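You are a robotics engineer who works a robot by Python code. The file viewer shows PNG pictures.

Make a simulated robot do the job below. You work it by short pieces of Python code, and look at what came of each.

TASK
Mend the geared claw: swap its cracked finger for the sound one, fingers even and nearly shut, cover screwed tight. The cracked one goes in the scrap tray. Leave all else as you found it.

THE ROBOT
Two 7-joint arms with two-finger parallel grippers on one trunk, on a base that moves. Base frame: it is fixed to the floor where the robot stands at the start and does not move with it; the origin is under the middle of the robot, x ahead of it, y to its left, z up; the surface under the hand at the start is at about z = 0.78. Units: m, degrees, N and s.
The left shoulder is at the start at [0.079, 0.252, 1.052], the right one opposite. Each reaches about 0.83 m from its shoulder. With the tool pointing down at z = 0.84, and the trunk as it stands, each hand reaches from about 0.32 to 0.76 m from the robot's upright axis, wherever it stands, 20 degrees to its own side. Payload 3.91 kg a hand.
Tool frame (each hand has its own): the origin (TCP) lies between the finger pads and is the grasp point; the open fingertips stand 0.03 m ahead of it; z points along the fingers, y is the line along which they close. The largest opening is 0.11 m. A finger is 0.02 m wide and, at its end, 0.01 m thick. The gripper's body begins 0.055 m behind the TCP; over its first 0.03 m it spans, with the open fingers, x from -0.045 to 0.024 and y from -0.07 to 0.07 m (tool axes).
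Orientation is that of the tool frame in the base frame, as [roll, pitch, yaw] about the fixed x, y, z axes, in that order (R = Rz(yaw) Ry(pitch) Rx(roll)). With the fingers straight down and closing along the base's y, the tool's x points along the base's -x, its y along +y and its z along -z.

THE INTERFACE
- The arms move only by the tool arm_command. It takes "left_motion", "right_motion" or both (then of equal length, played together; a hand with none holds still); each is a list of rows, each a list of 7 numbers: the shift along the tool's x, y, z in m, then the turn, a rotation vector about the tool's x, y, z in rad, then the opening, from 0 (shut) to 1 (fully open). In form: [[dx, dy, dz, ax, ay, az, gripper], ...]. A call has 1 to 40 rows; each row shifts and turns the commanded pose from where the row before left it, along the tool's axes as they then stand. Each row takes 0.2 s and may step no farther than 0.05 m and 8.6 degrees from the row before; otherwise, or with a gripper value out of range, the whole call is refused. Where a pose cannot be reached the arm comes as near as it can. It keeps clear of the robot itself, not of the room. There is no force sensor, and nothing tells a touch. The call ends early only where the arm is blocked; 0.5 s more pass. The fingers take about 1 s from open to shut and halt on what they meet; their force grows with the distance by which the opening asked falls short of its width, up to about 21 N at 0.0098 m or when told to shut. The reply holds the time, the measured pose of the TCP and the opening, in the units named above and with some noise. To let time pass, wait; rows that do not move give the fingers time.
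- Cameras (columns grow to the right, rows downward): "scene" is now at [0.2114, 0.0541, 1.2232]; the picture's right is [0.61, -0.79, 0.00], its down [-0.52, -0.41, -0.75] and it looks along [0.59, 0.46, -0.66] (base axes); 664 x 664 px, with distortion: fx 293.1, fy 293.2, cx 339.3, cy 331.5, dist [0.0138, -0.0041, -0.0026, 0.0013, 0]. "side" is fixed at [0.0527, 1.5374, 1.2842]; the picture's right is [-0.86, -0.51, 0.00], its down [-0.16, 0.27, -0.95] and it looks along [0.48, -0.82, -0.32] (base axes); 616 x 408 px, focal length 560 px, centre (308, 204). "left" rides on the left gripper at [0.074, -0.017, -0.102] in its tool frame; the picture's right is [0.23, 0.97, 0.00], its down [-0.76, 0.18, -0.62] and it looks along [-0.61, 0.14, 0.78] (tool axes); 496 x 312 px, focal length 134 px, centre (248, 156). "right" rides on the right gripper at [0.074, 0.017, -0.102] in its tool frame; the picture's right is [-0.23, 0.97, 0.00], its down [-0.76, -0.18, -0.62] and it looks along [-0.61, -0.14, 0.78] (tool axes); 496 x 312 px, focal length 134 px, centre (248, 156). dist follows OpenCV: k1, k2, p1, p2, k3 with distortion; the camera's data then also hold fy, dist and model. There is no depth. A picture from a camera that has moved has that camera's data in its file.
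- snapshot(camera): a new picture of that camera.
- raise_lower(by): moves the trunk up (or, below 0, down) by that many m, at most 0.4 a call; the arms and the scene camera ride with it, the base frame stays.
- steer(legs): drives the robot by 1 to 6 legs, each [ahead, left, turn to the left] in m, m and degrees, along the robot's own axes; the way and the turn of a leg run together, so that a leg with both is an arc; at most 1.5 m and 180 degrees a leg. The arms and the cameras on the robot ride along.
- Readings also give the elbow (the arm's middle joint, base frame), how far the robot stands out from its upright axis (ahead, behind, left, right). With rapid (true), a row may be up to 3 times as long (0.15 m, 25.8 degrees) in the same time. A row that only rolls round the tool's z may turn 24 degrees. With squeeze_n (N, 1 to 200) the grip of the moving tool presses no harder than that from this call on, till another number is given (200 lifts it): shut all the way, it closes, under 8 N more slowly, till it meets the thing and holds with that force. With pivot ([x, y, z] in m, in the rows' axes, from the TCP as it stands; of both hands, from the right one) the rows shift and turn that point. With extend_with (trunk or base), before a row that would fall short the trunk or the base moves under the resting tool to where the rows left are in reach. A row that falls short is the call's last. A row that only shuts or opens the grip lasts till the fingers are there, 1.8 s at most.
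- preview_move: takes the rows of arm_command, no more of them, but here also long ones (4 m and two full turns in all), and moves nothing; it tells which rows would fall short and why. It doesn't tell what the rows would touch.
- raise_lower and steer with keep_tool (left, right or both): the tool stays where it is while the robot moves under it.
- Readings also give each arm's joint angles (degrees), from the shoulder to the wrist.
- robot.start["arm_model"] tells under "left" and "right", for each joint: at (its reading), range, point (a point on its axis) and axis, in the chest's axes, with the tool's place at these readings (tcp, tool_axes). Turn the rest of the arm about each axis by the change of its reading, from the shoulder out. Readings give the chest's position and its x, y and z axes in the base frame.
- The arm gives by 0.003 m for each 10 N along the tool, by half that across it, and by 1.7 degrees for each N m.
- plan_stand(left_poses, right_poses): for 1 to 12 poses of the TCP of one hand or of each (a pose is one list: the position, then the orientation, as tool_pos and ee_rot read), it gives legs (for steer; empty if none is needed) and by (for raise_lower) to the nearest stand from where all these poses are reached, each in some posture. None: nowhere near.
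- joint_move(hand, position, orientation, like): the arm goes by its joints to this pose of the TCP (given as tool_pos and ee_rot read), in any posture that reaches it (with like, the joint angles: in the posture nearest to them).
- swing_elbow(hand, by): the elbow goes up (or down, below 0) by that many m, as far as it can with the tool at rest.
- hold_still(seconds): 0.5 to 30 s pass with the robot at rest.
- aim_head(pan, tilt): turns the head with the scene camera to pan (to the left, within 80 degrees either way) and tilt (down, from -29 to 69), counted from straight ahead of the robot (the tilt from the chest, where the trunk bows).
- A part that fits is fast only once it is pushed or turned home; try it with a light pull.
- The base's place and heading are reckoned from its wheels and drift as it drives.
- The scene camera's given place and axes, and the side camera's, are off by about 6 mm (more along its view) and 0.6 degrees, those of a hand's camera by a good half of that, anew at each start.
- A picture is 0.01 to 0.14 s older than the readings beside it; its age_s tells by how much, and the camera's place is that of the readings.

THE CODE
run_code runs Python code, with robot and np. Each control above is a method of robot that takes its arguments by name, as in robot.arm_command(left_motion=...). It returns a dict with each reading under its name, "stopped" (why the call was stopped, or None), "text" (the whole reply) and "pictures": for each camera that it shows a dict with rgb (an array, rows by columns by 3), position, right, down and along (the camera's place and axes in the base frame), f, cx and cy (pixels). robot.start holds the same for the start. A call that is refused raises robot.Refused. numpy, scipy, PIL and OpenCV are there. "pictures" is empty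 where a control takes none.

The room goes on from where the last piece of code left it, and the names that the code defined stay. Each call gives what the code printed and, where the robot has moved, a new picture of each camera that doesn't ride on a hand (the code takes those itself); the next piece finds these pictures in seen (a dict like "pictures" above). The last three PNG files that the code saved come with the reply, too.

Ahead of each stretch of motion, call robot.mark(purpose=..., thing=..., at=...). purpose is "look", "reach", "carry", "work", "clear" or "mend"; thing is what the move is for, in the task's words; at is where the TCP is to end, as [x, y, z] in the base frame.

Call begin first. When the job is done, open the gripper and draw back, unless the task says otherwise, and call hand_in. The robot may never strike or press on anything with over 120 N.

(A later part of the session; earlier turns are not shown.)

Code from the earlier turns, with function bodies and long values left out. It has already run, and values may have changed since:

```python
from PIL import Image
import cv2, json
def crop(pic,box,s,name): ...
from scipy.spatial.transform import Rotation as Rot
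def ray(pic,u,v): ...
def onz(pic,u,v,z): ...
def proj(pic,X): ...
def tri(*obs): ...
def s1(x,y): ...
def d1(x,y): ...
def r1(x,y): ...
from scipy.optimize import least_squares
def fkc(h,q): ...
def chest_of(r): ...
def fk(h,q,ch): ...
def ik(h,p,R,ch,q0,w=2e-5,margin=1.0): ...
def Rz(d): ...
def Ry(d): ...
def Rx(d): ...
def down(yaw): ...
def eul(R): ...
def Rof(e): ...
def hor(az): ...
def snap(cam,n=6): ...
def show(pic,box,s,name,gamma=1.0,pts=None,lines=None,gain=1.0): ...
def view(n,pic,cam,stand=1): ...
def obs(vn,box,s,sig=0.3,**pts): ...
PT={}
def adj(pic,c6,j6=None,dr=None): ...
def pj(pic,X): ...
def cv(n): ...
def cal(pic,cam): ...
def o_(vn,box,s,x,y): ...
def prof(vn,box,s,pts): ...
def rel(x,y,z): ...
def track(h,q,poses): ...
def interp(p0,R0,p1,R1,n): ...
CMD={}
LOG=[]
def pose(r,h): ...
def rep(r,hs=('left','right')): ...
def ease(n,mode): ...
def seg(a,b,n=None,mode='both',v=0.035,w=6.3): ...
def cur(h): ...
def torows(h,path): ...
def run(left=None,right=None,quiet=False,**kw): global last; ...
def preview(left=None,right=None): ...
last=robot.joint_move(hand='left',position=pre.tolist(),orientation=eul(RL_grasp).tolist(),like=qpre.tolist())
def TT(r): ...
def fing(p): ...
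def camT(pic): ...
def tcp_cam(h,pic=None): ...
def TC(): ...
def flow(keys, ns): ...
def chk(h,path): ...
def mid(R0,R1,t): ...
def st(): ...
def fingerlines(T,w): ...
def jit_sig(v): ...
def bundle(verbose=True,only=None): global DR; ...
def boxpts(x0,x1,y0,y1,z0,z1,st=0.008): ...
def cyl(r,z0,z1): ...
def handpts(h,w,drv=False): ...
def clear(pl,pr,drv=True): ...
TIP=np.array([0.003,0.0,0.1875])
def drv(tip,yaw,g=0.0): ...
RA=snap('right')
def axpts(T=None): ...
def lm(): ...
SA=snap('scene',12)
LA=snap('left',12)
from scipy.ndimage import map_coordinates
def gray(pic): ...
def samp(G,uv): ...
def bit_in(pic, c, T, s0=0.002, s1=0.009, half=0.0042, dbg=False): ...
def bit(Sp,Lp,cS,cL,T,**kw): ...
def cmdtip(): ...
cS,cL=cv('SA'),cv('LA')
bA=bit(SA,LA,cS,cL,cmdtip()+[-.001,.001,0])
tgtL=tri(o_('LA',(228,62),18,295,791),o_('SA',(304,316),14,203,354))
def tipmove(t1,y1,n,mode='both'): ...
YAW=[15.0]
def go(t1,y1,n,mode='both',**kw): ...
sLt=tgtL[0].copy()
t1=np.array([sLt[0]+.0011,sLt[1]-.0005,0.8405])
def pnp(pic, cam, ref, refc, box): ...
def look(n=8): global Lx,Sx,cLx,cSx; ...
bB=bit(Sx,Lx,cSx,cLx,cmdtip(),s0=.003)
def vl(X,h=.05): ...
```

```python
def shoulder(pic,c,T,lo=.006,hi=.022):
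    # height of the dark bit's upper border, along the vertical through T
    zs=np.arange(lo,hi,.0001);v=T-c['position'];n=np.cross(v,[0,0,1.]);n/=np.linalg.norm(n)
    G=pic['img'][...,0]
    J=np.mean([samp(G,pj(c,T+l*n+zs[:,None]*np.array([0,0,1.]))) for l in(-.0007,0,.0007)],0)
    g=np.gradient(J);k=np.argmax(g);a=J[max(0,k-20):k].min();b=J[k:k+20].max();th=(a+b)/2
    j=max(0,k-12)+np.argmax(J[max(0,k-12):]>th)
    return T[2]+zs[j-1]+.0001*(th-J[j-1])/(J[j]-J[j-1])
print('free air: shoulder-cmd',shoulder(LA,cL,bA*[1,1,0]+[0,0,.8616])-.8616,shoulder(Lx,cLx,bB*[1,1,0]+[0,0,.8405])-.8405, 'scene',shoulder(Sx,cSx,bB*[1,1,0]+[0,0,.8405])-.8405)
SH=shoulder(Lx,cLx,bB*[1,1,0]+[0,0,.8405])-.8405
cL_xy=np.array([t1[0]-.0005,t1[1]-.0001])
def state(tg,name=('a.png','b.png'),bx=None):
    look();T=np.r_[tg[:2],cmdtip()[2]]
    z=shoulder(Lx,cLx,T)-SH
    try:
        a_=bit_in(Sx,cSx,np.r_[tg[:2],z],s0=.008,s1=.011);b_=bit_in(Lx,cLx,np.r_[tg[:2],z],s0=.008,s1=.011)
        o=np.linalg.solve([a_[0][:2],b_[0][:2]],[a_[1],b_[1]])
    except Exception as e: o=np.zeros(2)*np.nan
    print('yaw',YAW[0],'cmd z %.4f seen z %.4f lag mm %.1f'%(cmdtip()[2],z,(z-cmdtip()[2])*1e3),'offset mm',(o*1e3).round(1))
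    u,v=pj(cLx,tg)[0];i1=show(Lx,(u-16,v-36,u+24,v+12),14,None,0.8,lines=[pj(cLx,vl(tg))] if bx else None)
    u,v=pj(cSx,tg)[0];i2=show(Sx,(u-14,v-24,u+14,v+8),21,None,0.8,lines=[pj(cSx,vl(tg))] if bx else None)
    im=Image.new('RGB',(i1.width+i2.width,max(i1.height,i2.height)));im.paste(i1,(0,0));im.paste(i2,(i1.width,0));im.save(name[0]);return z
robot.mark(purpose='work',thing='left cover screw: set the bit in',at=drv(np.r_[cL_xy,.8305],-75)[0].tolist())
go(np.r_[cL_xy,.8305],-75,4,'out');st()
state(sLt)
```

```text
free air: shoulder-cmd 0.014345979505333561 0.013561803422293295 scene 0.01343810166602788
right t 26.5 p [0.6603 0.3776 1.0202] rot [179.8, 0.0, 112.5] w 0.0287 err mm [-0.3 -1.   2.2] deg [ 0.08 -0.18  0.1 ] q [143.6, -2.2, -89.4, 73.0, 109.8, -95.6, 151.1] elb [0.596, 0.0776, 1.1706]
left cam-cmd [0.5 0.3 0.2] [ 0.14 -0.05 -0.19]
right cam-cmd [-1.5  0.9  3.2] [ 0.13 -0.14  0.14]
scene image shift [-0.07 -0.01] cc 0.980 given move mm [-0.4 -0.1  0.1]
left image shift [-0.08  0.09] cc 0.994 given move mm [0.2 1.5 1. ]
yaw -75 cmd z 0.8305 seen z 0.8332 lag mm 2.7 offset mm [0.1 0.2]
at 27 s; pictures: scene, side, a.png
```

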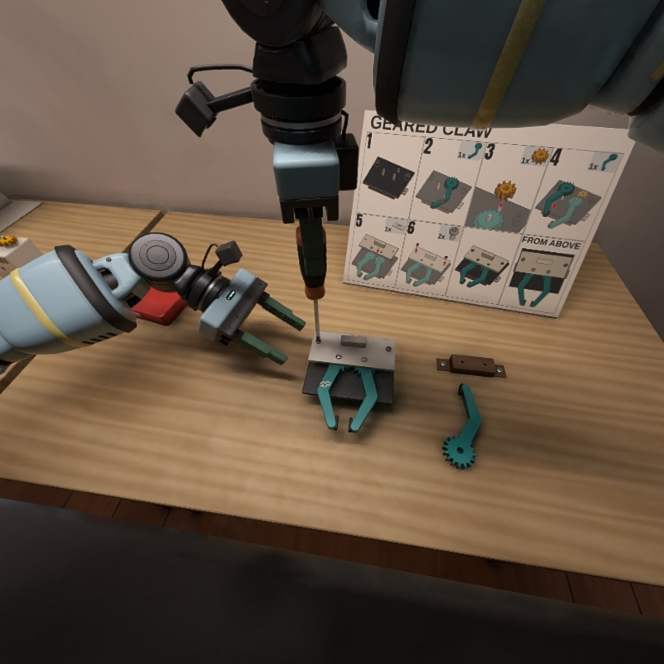

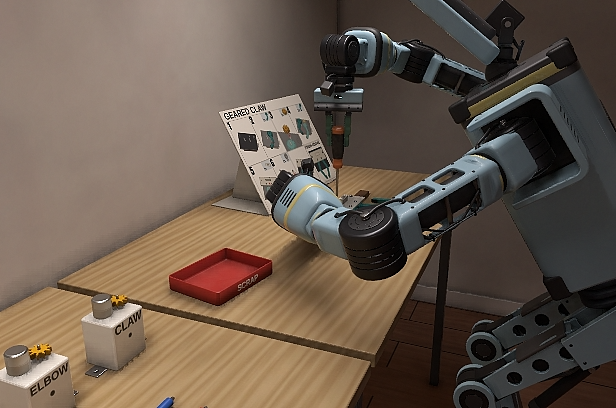

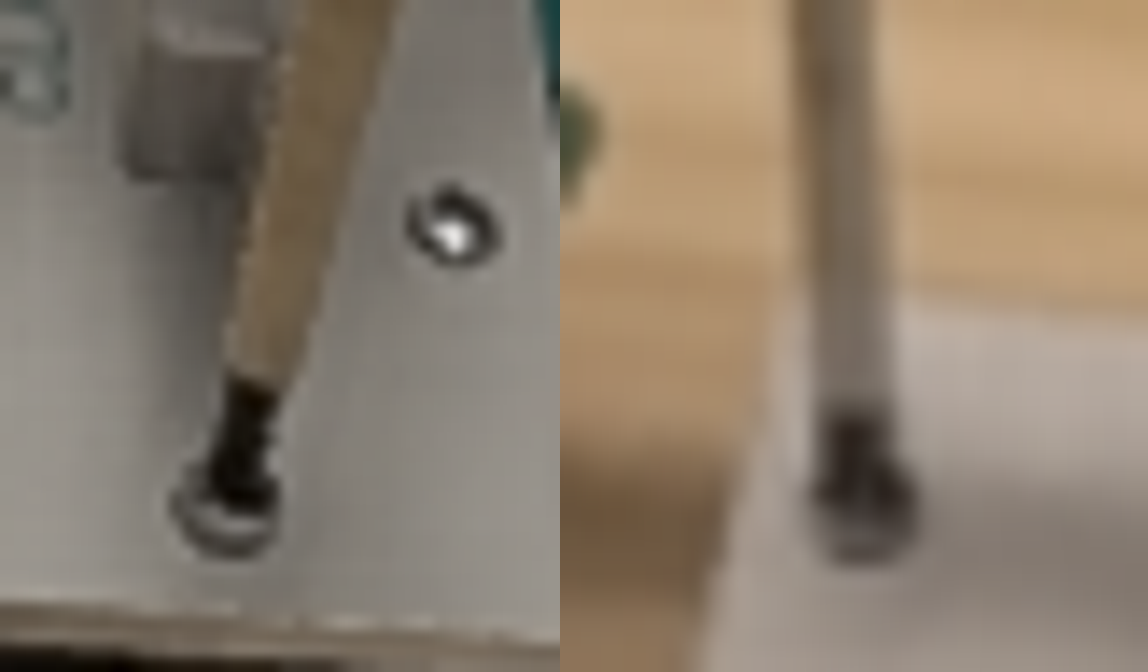

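```python
def roll(deg,n,dz=0.0,quiet=False):
    # turn about the vertical through the bit; deg>0 is anticlockwise from above
    global last
    tip_=cmdtip()
    rows=[[0,0,-dz/n,0,0,-np.radians(deg)/n,0.0] for i in range(n)]
    r_=robot.arm_command(right_motion=rows,pivot=TIP.tolist());last=r_;LOG.append(r_['text'])
    YAW[0]+=deg;p,R,g=drv(tip_+[0,0,dz],YAW[0]);CMD['right']=(p,R)
    if not quiet or r_['stopped']: rep(r_,['right'])
    return r_
robot.mark(purpose='work',thing='left cover screw: unscrew',at=CMD['right'][0].tolist())
roll(90,6);st();state(sLt)
```

```text
right t 28.2 p [0.6611 0.3827 1.0198] rot [-180.0, -0.1, -157.5] w 0.0287 err mm [-1.2  0.1  1.8] deg [-0.04  0.09  0.1 ] q [138.6, -3.5, -82.5, 71.4, 103.0, -101.0, 62.1] elb [0.6055, 0.0855, 1.1426]
left cam-cmd [ 0.6  0.4 -0.1] [ 0.14 -0.02 -0.19]
right cam-cmd [-1.  -0.2  2.1] [-0.1  -0.17  0.08]
scene image shift [ 0.05 -0.26] cc 0.968 given move mm [ 0.  -0.  -0.9]
left image shift [-0.18 -0.11] cc 0.990 given move mm [0.3 1.6 0.7]
yaw 15 cmd z 0.8305 seen z 0.8318 lag mm 1.3 offset mm [0.1 0.3]
at 28 s; pictures: scene, side, a.png
```

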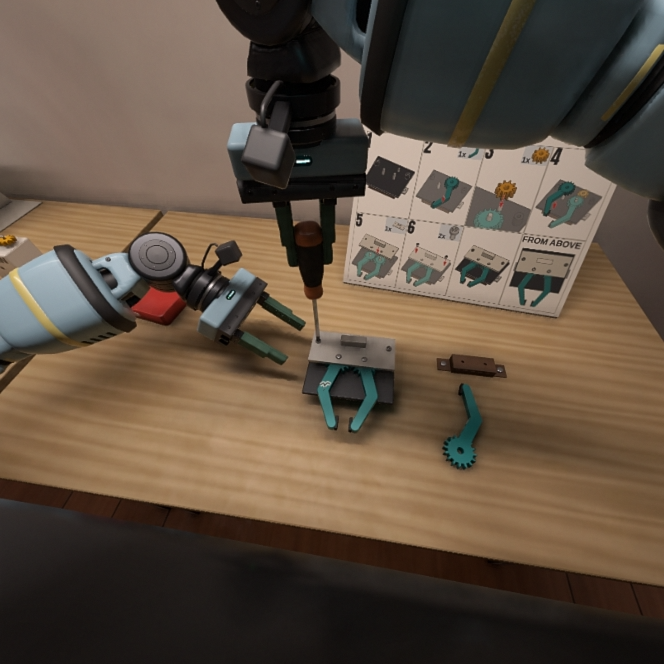

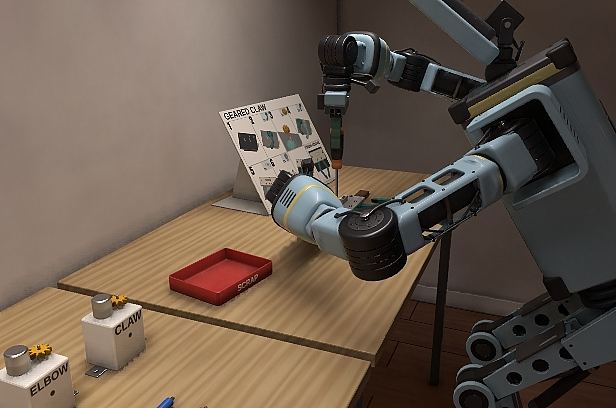

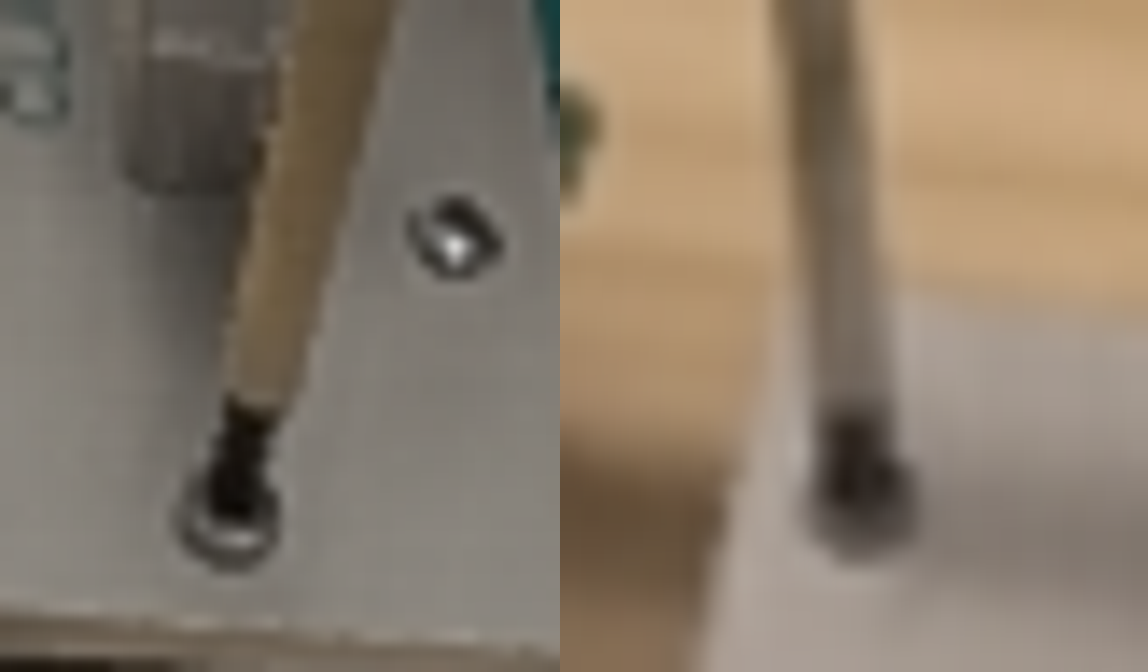

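```python
roll(210,11);st();state(sLt)
```

```text
right t 31.0 p [0.6573 0.3781 1.0201] rot [-180.0, -0.1, 52.6] w 0.0287 err mm [-0.4 -0.9  2.1] deg [ 0.08 -0.06  0.2 ] q [136.9, -2.9, -80.1, 73.4, 101.1, -102.6, -146.6] elb [0.6083, 0.0819, 1.1367]
left cam-cmd [0.5 0.  0.5] [ 0.17 -0.06 -0.22]
right cam-cmd [-1.1  0.3  2.8] [0.01 0.01 0.22]
scene image shift [-0.25  0.05] cc 0.946 given move mm [-0.1 -0.5 -0.4]
left image shift [-0.5   1.16] cc 0.969 given move mm [0.2 1.1 1.3]
yaw 225 cmd z 0.8305 seen z 0.8322 lag mm 1.7 offset mm [-1.1 -0.4]
at 31 s; pictures: scene, side, a.png
```

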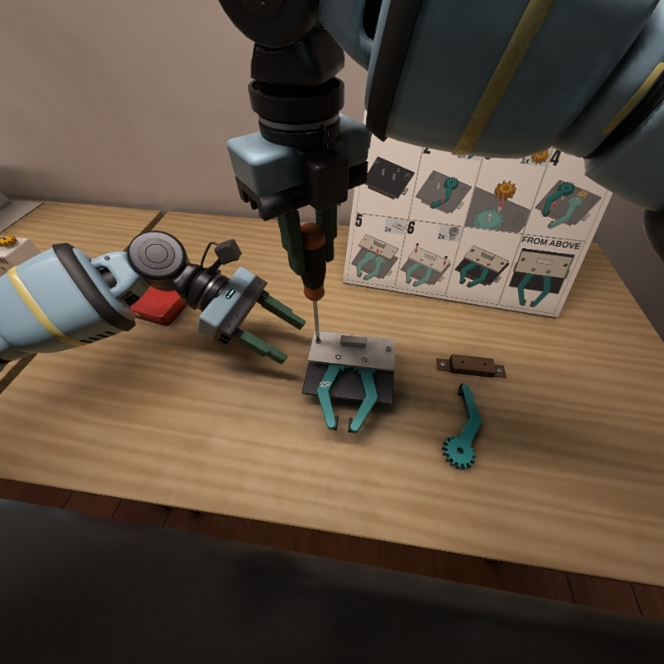

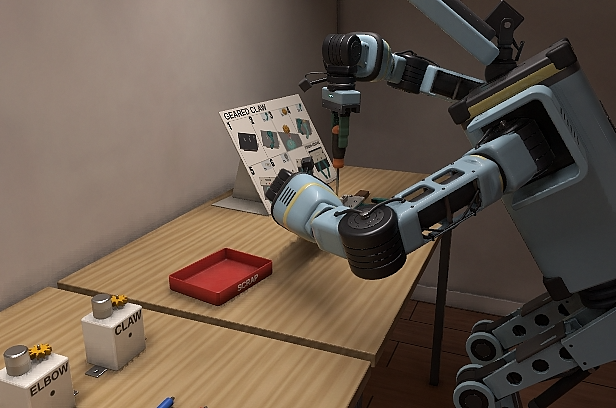

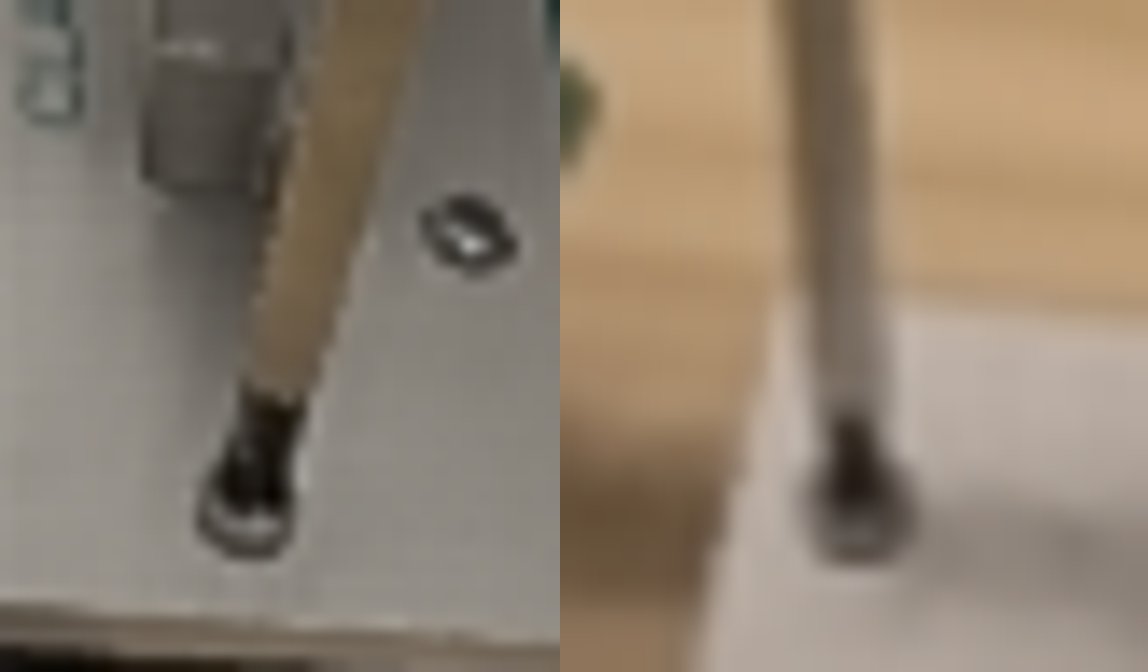

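```python
from scipy.ndimage import gaussian_filter
def hp(pic): 
    G=np.log(gray(pic)+12);return gaussian_filter(G,0.7)-gaussian_filter(G,2.5)
def reg(pic,ref,refc,Xs,rad=6,verbose=True):
    # refit a camera's place from small patches round fixed points Xs, against a calibrated reference view
    A=hp(ref);B=hp(pic);U=pj(refc,np.array(Xs));out=[]
    gx,gy=np.meshgrid(np.arange(-rad,rad+.1,.5),np.arange(-rad,rad+.1,.5));m=gx**2+gy**2<=rad**2;off=np.stack([gx[m],gy[m]],1)
    from scipy.ndimage import spline_filter
    As,Bs=spline_filter(A),spline_filter(B)
    def sp(G,uv): return map_coordinates(G,[uv[...,1]-.5,uv[...,0]-.5],order=3,mode='nearest',prefilter=False)
    from scipy.optimize import minimize
    for u in U:
        a=sp(As,u+off);a=(a-a.mean())/np.linalg.norm(a-a.mean())
        def c(d): b=sp(Bs,u+d+off);b=b-b.mean();return -a@b/np.linalg.norm(b)
        d0=min([np.array([i,j],float) for i in range(-3,4) for j in range(-3,4)],key=c)
        s=minimize(c,d0,method='Nelder-Mead',options=dict(xatol=.01,fatol=1e-5,initial_simplex=d0+np.array([[0,0],[.5,0],[0,.5]])));out.append(np.r_[s.x,-s.fun])
    out=np.array(out);w=np.clip((out[:,2]-.6)/.4,0.01,1)
    def f(x): return np.r_[((pj(adj(refc,np.zeros(6),x),np.array(Xs))-U-out[:,:2])*w[:,None]).ravel()/.15,x/np.array([.002]*3+[.003]*3)]
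    s=least_squares(f,np.zeros(6),x_scale=.001,loss='soft_l1');c=adj(refc,np.zeros(6),s.x)
    if verbose: print('reg mm',(s.x[:3]*1e3).round(1),'deg',np.degrees(s.x[3:]).round(2),'cc',out[:,2].round(2),'res',np.abs(s.fun[:-6]*.15).max().round(2))
    return c
LMS=[PT[k].copy() for k in('pL','pR','cFL','cFR','cBR','bFL','bFR','h1','h2','b1','b2','hub')]
LML=[PT[k].copy() for k in('pL','cFL','cBL','cBR','bFL','h1','h2','hub')]+[onz(cL,150+483/6,450/6,.8315),onz(cL,150+483/6,400/6,.8315),onz(cL,150+850/6,608/6,.826),onz(cL,150+418/6,750/6,.811)]
def look(n=8,verbose=False):
    global Sx,Lx,cSx,cLx
    Sx=snap('scene',n);Lx=snap('left',n)
    cSx=reg(Sx,SA,cS,LMS,verbose=verbose);cLx=reg(Lx,LA,cL,LML,verbose=verbose)
look(verbose=True);state(sLt,('a.png',))
def lift(dz,n=2,quiet=True): return go(cmdtip()+[0,0,dz],YAW[0],n,'lin',quiet=quiet)
def cyc(parts,quiet=False):
    # parts: list of (deg, dz, rows), played as one call about the bit
    global last
    tip_=cmdtip();rows=[]
    for deg,dz,n in parts:
        rows+=[[0,0,float(-dz/n),0,0,float(-np.radians(deg)/n),0.0] for i in range(n)]
    r_=robot.arm_command(right_motion=rows,pivot=TIP.tolist());last=r_;LOG.append(r_['text'])
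    YAW[0]+=sum(p[0] for p in parts);p,R,g=drv(tip_+[0,0,sum(p[1] for p in parts)],YAW[0]);CMD['right']=(p,R)
    if not quiet or r_['stopped']: rep(r_,['right'])
    if r_['stopped']: raise RuntimeError('stopped')
    return r_
robot.mark(purpose='work',thing='left cover screw: unscrew',at=CMD['right'][0].tolist())
cyc([(0,.008,2)]);state(sLt,('b.png',))
```

```text
reg mm [ 0.4 -0.3 -0.3] deg [ 0.02 -0.   -0.04] cc [0.98 0.98 1.   0.96 0.96 0.99 0.94 1.   1.   1.   0.98 0.99] res 0.35
reg mm [0.  0.3 2.4] deg [-0.03 -0.17  0.11] cc [0.93 0.99 0.99 0.96 0.99 0.99 0.98 0.98 0.97 0.98 0.97 0.86] res 0.29
yaw 225 cmd z 0.8305 seen z 0.8324 lag mm 1.9 offset mm [-0.3 -0.2]
right t 31.6 p [0.6567 0.3775 1.0251] rot [-180.0, 0.2, 52.4] w 0.0287 err mm [-1.  -1.5 -0.9] deg [-0.16  0.12  0.  ] q [137.5, -3.1, -79.6, 72.6, 101.5, -103.3, -146.7] elb [0.6077, 0.0829, 1.1391]
yaw 225 cmd z 0.8385 seen z 0.8385 lag mm 0.0 offset mm [-0.8  0.1]
at 32 s; pictures: scene, side, a.png, b.png
```

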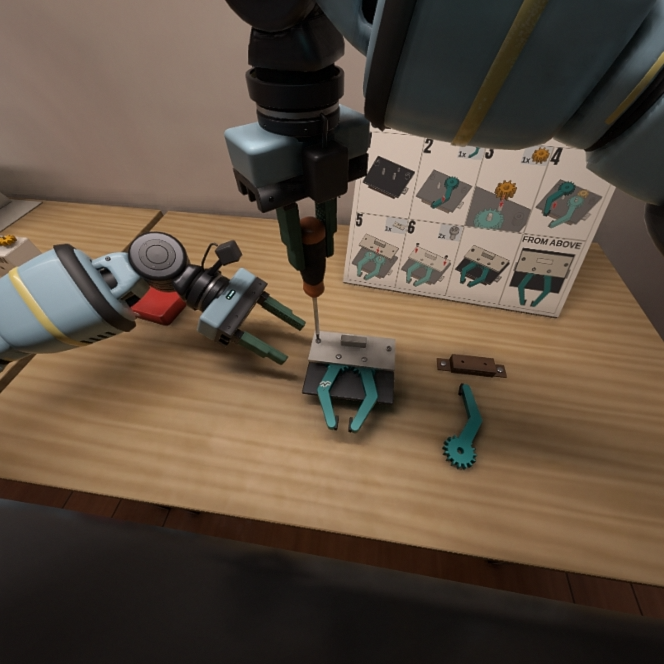

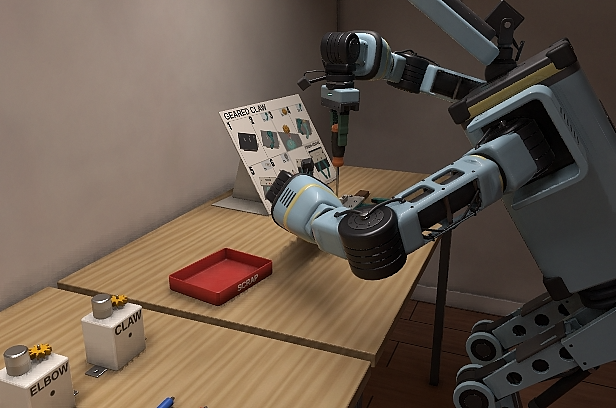

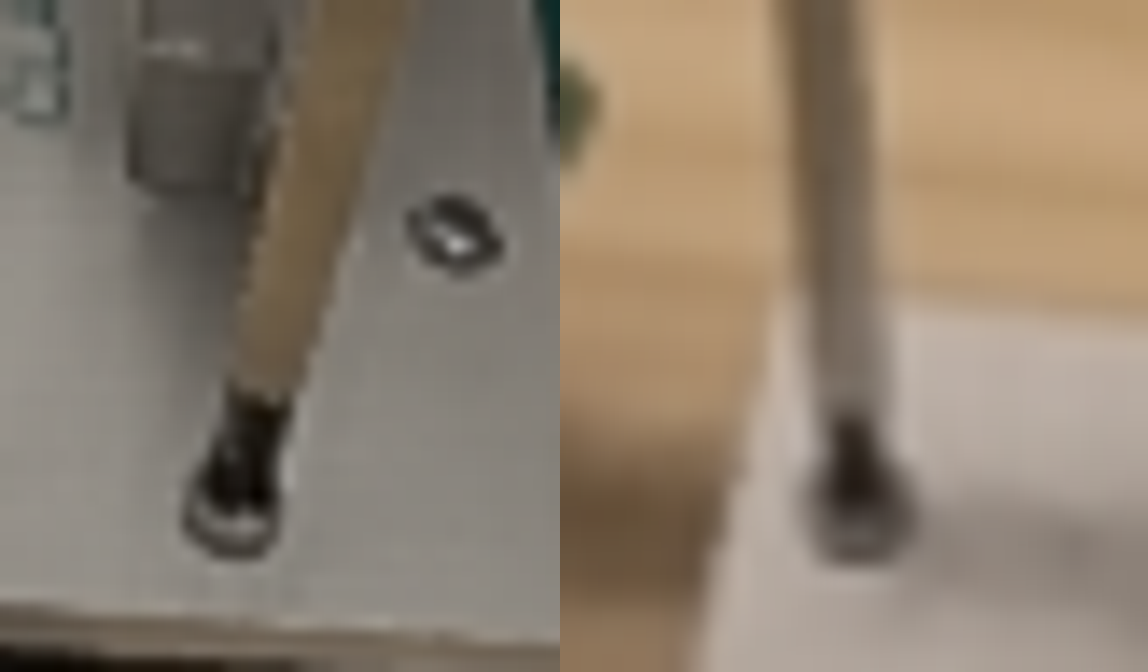

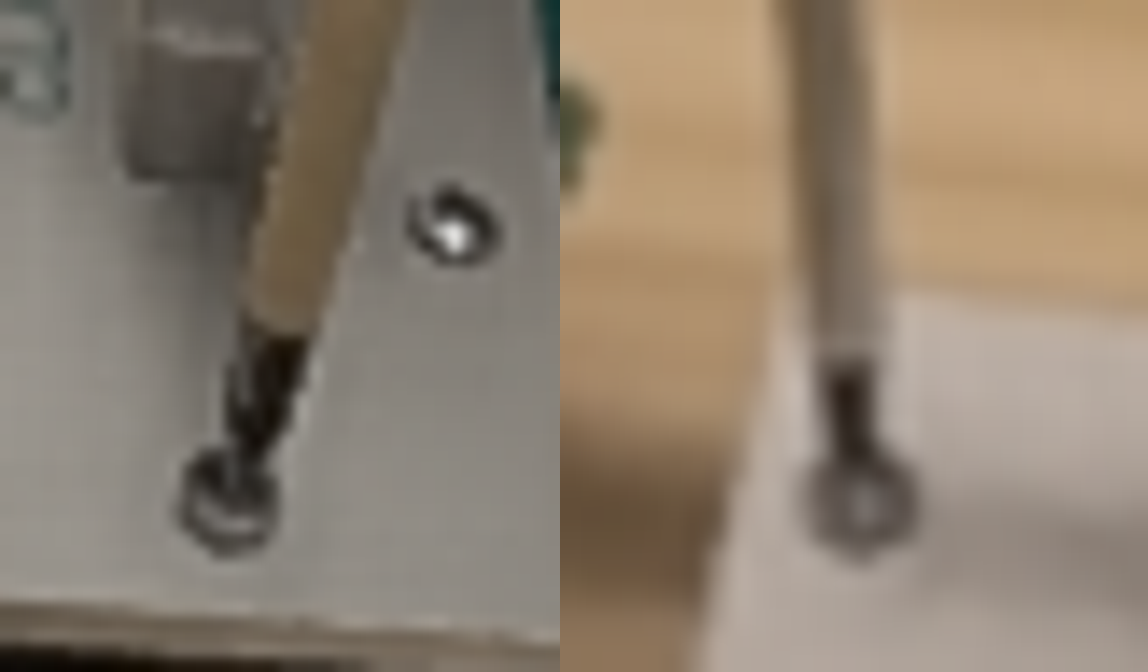

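```python
cyc([(-278,0,12),(0,-.0078,2)]);z0=state(sLt,('a.png',))
cyc([(30,0,2),(248,0,11)]);z1=state(sLt,('b.png',))
```

```text
right t 34.7 p [0.6606 0.3786 1.019 ] rot [179.8, 0.1, 134.5] w 0.0287 err mm [-1.  -0.7  0.8] deg [ 0.07 -0.21  0.1 ] q [152.1, -3.1, -101.5, 72.8, 121.6, -87.2, 125.0] elb [0.5796, 0.0788, 1.2089]
yaw -53 cmd z 0.8307 seen z 0.8325 lag mm 1.8 offset mm [-0.   0.2]
right t 37.7 p [0.658  0.3792 1.0203] rot [-179.8, 0.0, 52.8] w 0.0287 err mm [0.3 0.2 2.1] deg [0.12 0.16 0.4 ] q [136.8, -3.0, -78.7, 73.1, 100.4, -103.7, -146.7] elb [0.6099, 0.0827, 1.1309]
yaw 225 cmd z 0.8307 seen z 0.8330 lag mm 2.3 offset mm [ 0.  -0.1]
at 38 s; pictures: scene, side, a.png, b.png
```

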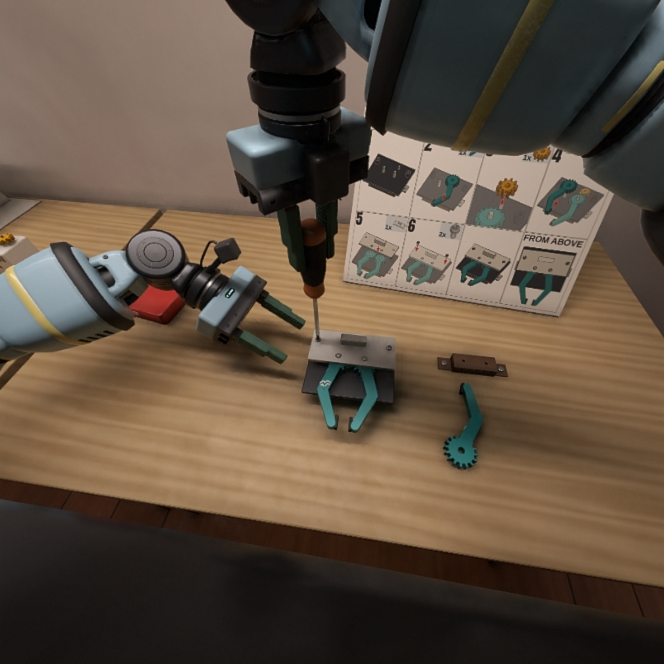

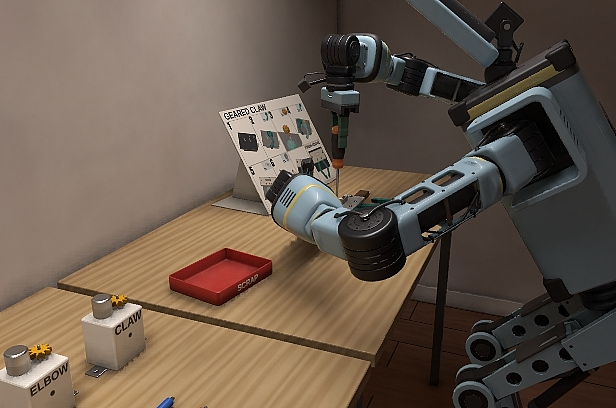

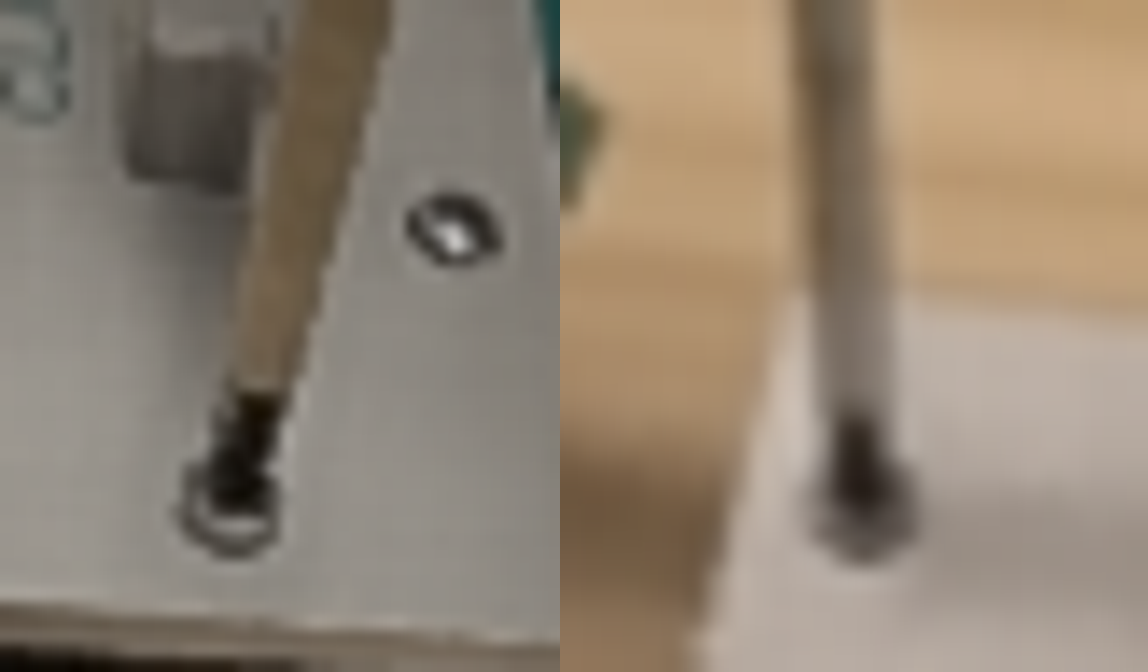

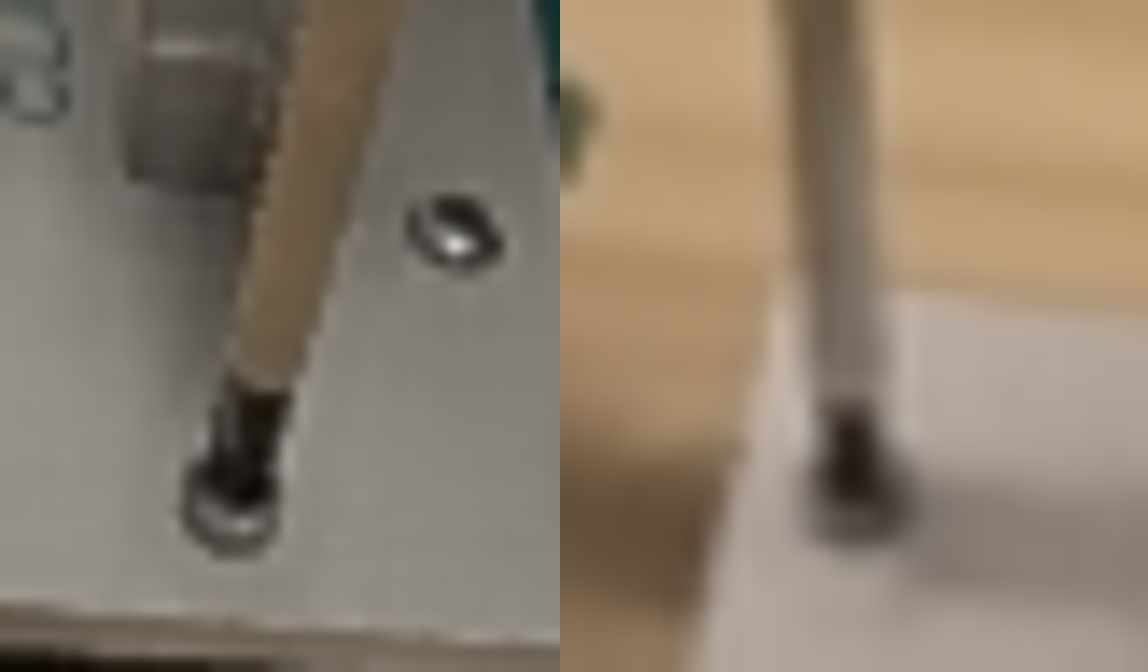

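```python
def reg(pic,ref,refc,Xs,rad=6,verbose=True):
    from scipy.ndimage import spline_filter
    from scipy.optimize import minimize
    Xs=np.array(Xs);U=pj(refc,Xs);out=[]
    o0,C0=camT(ref);o1,C1=camT(pic);g0=np.r_[o1-o0,Rot.from_matrix(C1@C0.T).as_rotvec()];U1=pj(adj(refc,np.zeros(6),g0),Xs)-U
    gx,gy=np.meshgrid(np.arange(-rad,rad+.1,.5),np.arange(-rad,rad+.1,.5));m=gx**2+gy**2<=rad**2;off=np.stack([gx[m],gy[m]],1)
    As,Bs=spline_filter(hp(ref)),spline_filter(hp(pic))
    def sp(G,uv): return map_coordinates(G,[uv[...,1]-.5,uv[...,0]-.5],order=3,mode='nearest',prefilter=False)
    for u,d1_ in zip(U,U1):
        a=sp(As,u+off);a=(a-a.mean())/np.linalg.norm(a-a.mean())
        def c(d): b=sp(Bs,u+d+off);b=b-b.mean();return -a@b/np.linalg.norm(b)
        d0=min([d1_+np.array([i,j],float) for i in range(-2,3) for j in range(-2,3)],key=c)
        s=minimize(c,d0,method='Nelder-Mead',options=dict(xatol=.01,fatol=1e-5,initial_simplex=d0+np.array([[0,0],[.5,0],[0,.5]])));out.append(np.r_[s.x,-s.fun])
    out=np.array(out);w=np.clip((out[:,2]-.7)/.3,0.01,1)
    def f(x): return np.r_[((pj(adj(refc,np.zeros(6),x),Xs)-U-out[:,:2])*w[:,None]).ravel()/.15,(x-g0)/np.array([.0015]*3+[.003]*3)]
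    s=least_squares(f,g0,x_scale=.001,loss='soft_l1');c=adj(refc,np.zeros(6),s.x)
    if verbose: print('reg mm',(s.x[:3]*1e3).round(1),'given',(g0[:3]*1e3).round(1),'deg',np.degrees(s.x[3:]).round(2),'cc',out[:,2].round(2),'res',np.abs(s.fun[:-6]*.15).max().round(2))
    return c
look(verbose=True)
cyc([(0,.0085,2)]);state(sLt,('a.png',))
```

```text
reg mm [ 1.2 -0.4 -5. ] given [ 1.  -0.  -4.9] deg [ 0.06  0.01 -0.02] cc [0.97 0.93 0.99 0.95 0.83 0.99 0.95 1.   1.   0.99 0.95 0.99] res 0.59
reg mm [-0.3  0.2  0.9] given [0.4 1.3 1.4] deg [ 0.01 -0.06  0.12] cc [0.93 0.99 0.99 0.97 0.99 0.97 0.98 0.97 0.99 0.99 0.98 0.97] res 0.17
right t 38.4 p [0.6588 0.3782 1.0273] rot [-179.9, 0.0, 52.5] w 0.0287 err mm [ 1.1 -0.8  0.6] deg [0.06 0.08 0.1 ] q [137.4, -3.3, -78.3, 72.4, 100.6, -104.4, -146.6] elb [0.6058, 0.0863, 1.1382]
yaw 225 cmd z 0.8392 seen z 0.8397 lag mm 0.5 offset mm [ 0.2 -0.6]
at 38 s; pictures: scene, side, a.png
```

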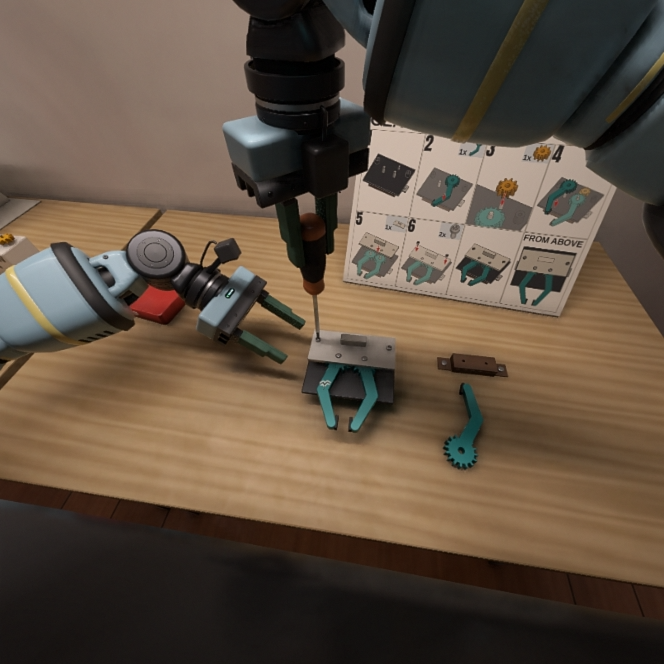

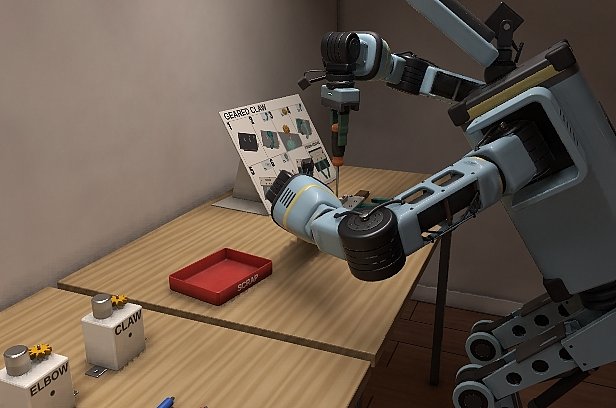

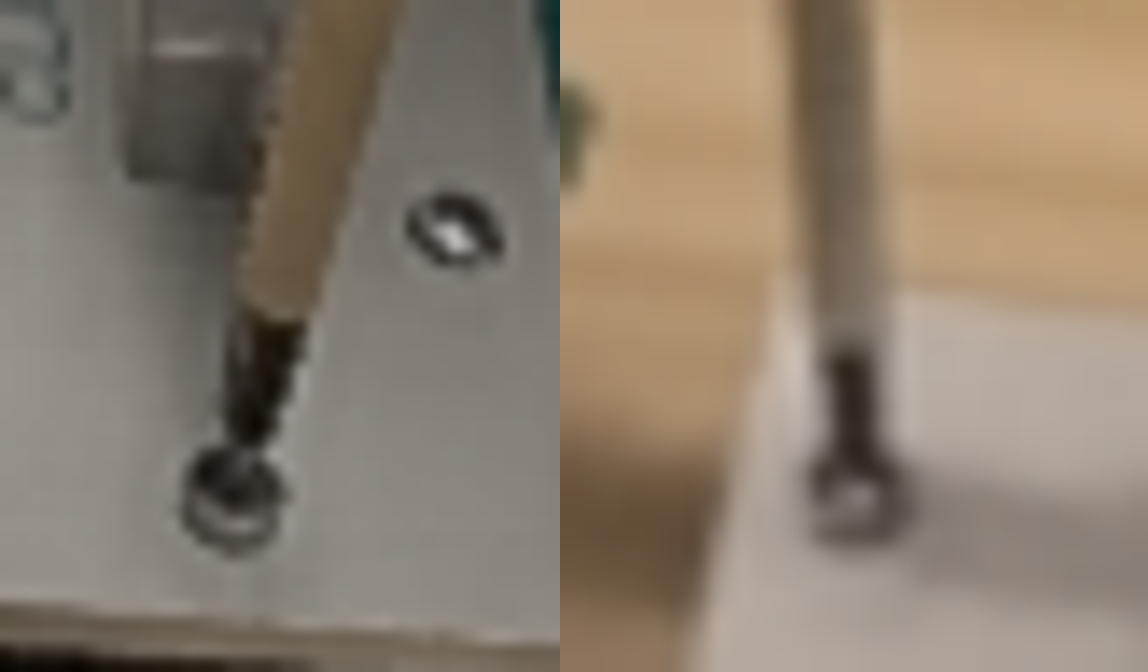

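```python
def carried(tg,z):
    T=np.r_[tg[:2],z+.0018];o=[]
    for pic,c in((Lx,cLx),(Sx,cSx)):
        v=T-c['position'];n=np.cross(v,[0,0,1.]);n/=np.linalg.norm(n);G=gray(pic)
        ls=np.linspace(-.007,.007,57);I=samp(G,pj(c,T+ls[:,None]*n));bg=np.interp(ls,[-.007,.007],[I[:5].mean(),I[-5:].mean()])
        d=np.where(I<0.72*bg)[0];o.append((ls[d[-1]]-ls[d[0]])*1e3 if len(d) else 0)
    return np.array(o)
print('width at bit end',carried(sLt,.8397))
NS={'L':2}
def unstroke(tg,zs,key,name):
    # zs: height of the seated bit now; wind back, seat, turn, look, lift, look
    cyc([(-278,0,12),(0,zs-.0016-cmdtip()[2],2),(30,0,2),(248,0,11)],quiet=True)
    NS[key]+=1;z=state(tg,('t.png',))
    cyc([(0,z+.0065-cmdtip()[2],2)],quiet=True);z2=state(tg,(name,));w=carried(tg,z2)
    print('stroke',NS[key],'seated z %.4f'%z,'width at bit end',w.round(1),'t',last['time']);return z,w[0]>5.8
zs=.8330
for nm in('a.png','b.png'):
    zs,free=unstroke(sLt,zs,'L',nm)
    if free: break
```

```text
width at bit end [3.75 4.75]
yaw 225 cmd z 0.8314 seen z 0.8338 lag mm 2.4 offset mm [-0.3 -0.2]
yaw 225 cmd z 0.8403 seen z 0.8410 lag mm 0.7 offset mm [-0.6 -0.7]
stroke 3 seated z 0.8338 width at bit end [3.5 4.2] t 44.9
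yaw 225 cmd z 0.8322 seen z 0.8343 lag mm 2.1 offset mm [-0.3 -0.2]
yaw 225 cmd z 0.8408 seen z 0.8411 lag mm 0.3 offset mm [-0.6 -0.4]
stroke 4 seated z 0.8343 width at bit end [3.5 4.5] t 51.6
at 52 s; pictures: scene, side, a.png, t.png, b.png
```

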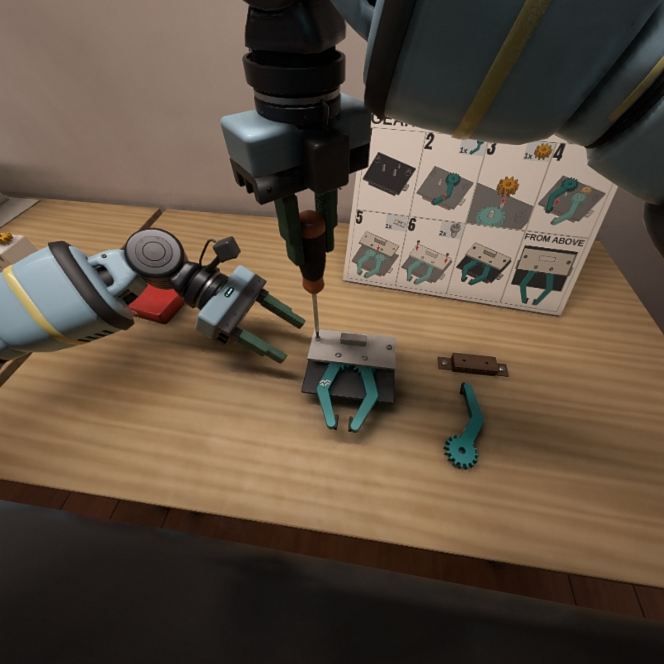

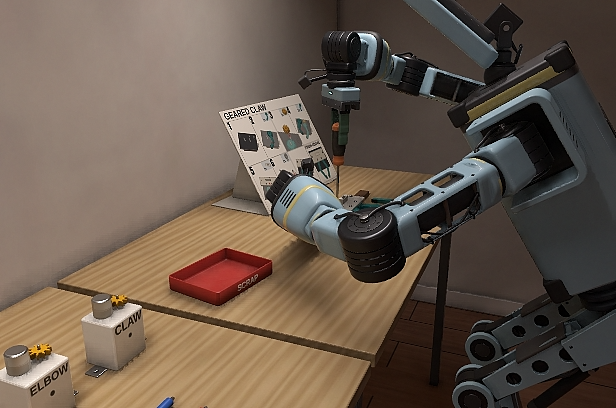

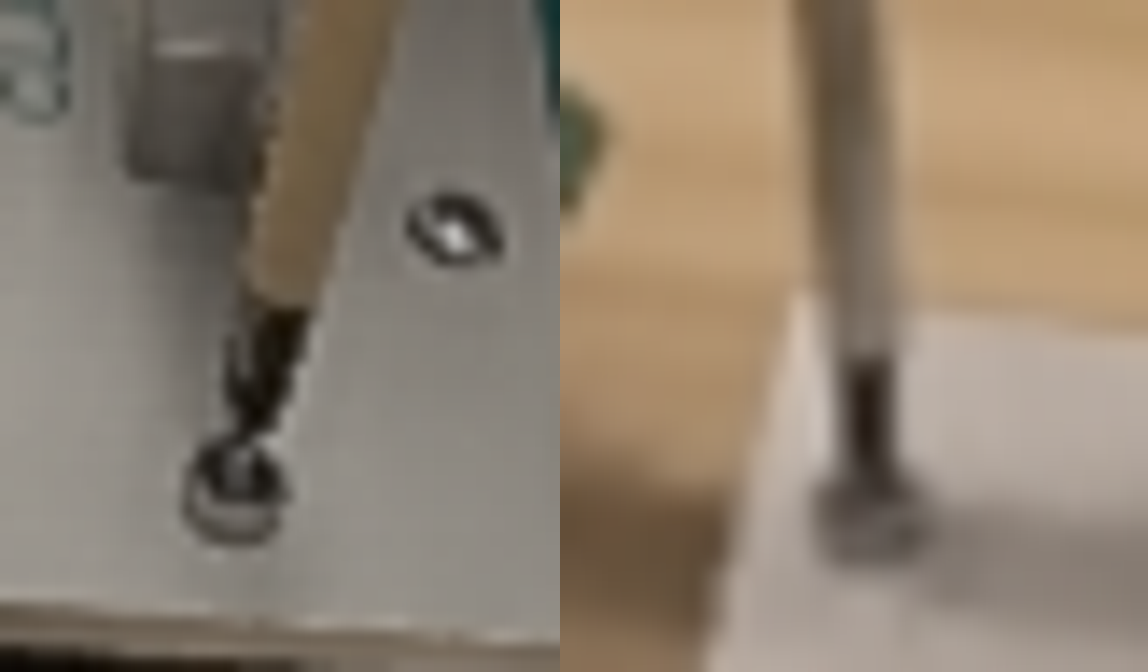

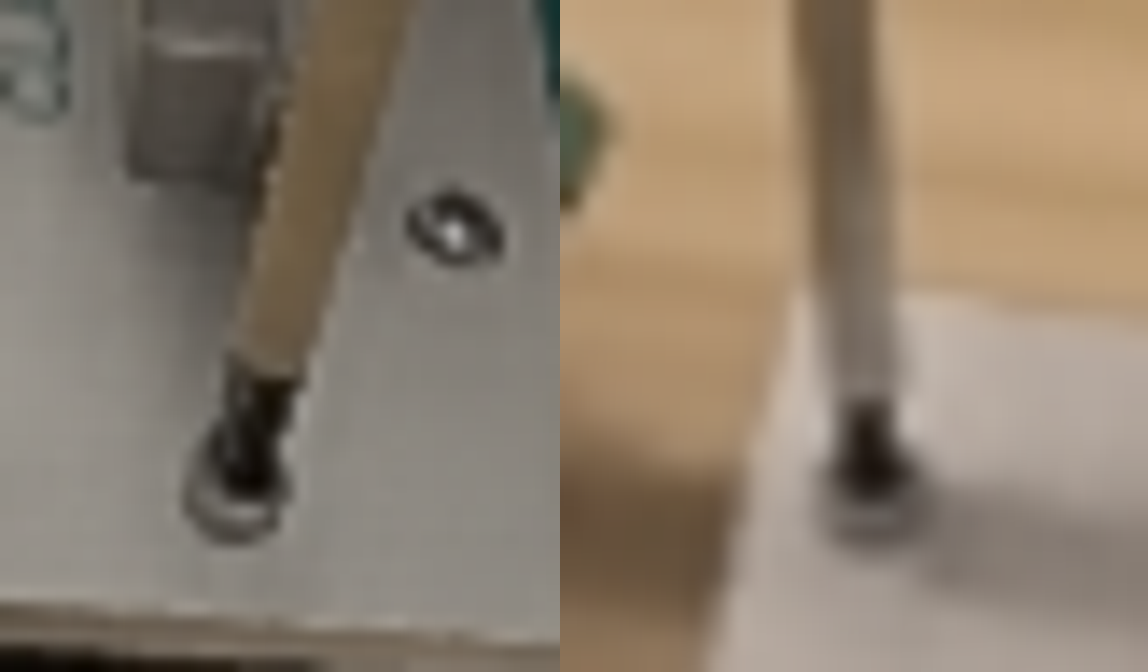

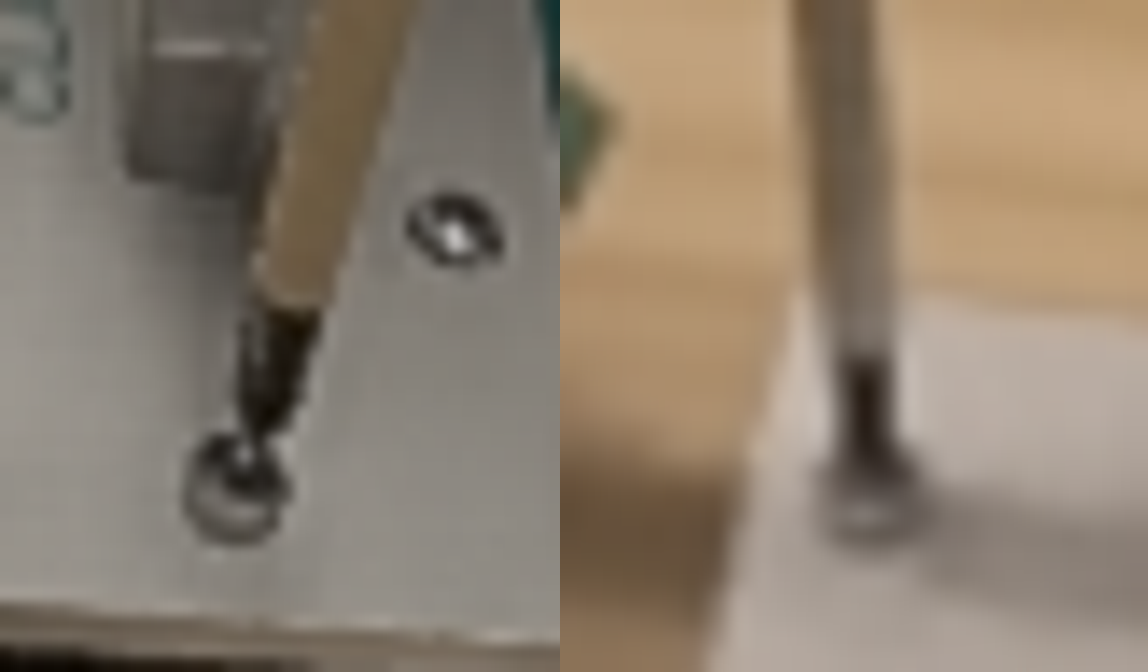

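```python
for nm in('a.png','b.png'):
    zo=zs;zs,free=unstroke(sLt,zs,'L',nm)
    if free or zs-zo<.0002: break
rep(last);print(last['chest position'])
```

```text
yaw 225 cmd z 0.8327 seen z 0.8348 lag mm 2.1 offset mm [-0.4 -0.4]
yaw 225 cmd z 0.8413 seen z 0.8414 lag mm 0.1 offset mm [-0.4 -0.5]
stroke 5 seated z 0.8348 width at bit end [3.5 4.8] t 58.1
yaw 225 cmd z 0.8332 seen z 0.8355 lag mm 2.3 offset mm [-0.  -0.2]
yaw 225 cmd z 0.8420 seen z 0.8428 lag mm 0.9 offset mm [-0.1 -0.7]
stroke 6 seated z 0.8355 width at bit end [3.5 4.2] t 64.6
left t 64.6 p [0.6488 0.4424 0.8427] rot [-179.9, -60.0, -93.0] w 0.0609 err mm [-1.2 -1.2  0.7] deg [-0.   -0.05 -0.31] q [89.6, 52.5, -62.8, 101.4, 124.4, -63.4, 111.2] elb [0.3937, 0.7659, 0.926]
right t 64.6 p [0.6567 0.378  1.0297] rot [179.6, 0.1, 52.7] w 0.0287 err mm [-1.  -1.   0.2] deg [-0.32 -0.26  0.3 ] q [139.4, -3.4, -79.3, 71.9, 102.3, -104.0, -147.1] elb [0.6043, 0.0862, 1.1416]
[0.2482, 0.2441, 1.0542]
at 65 s; pictures: scene, side, a.png, t.png, b.png
```

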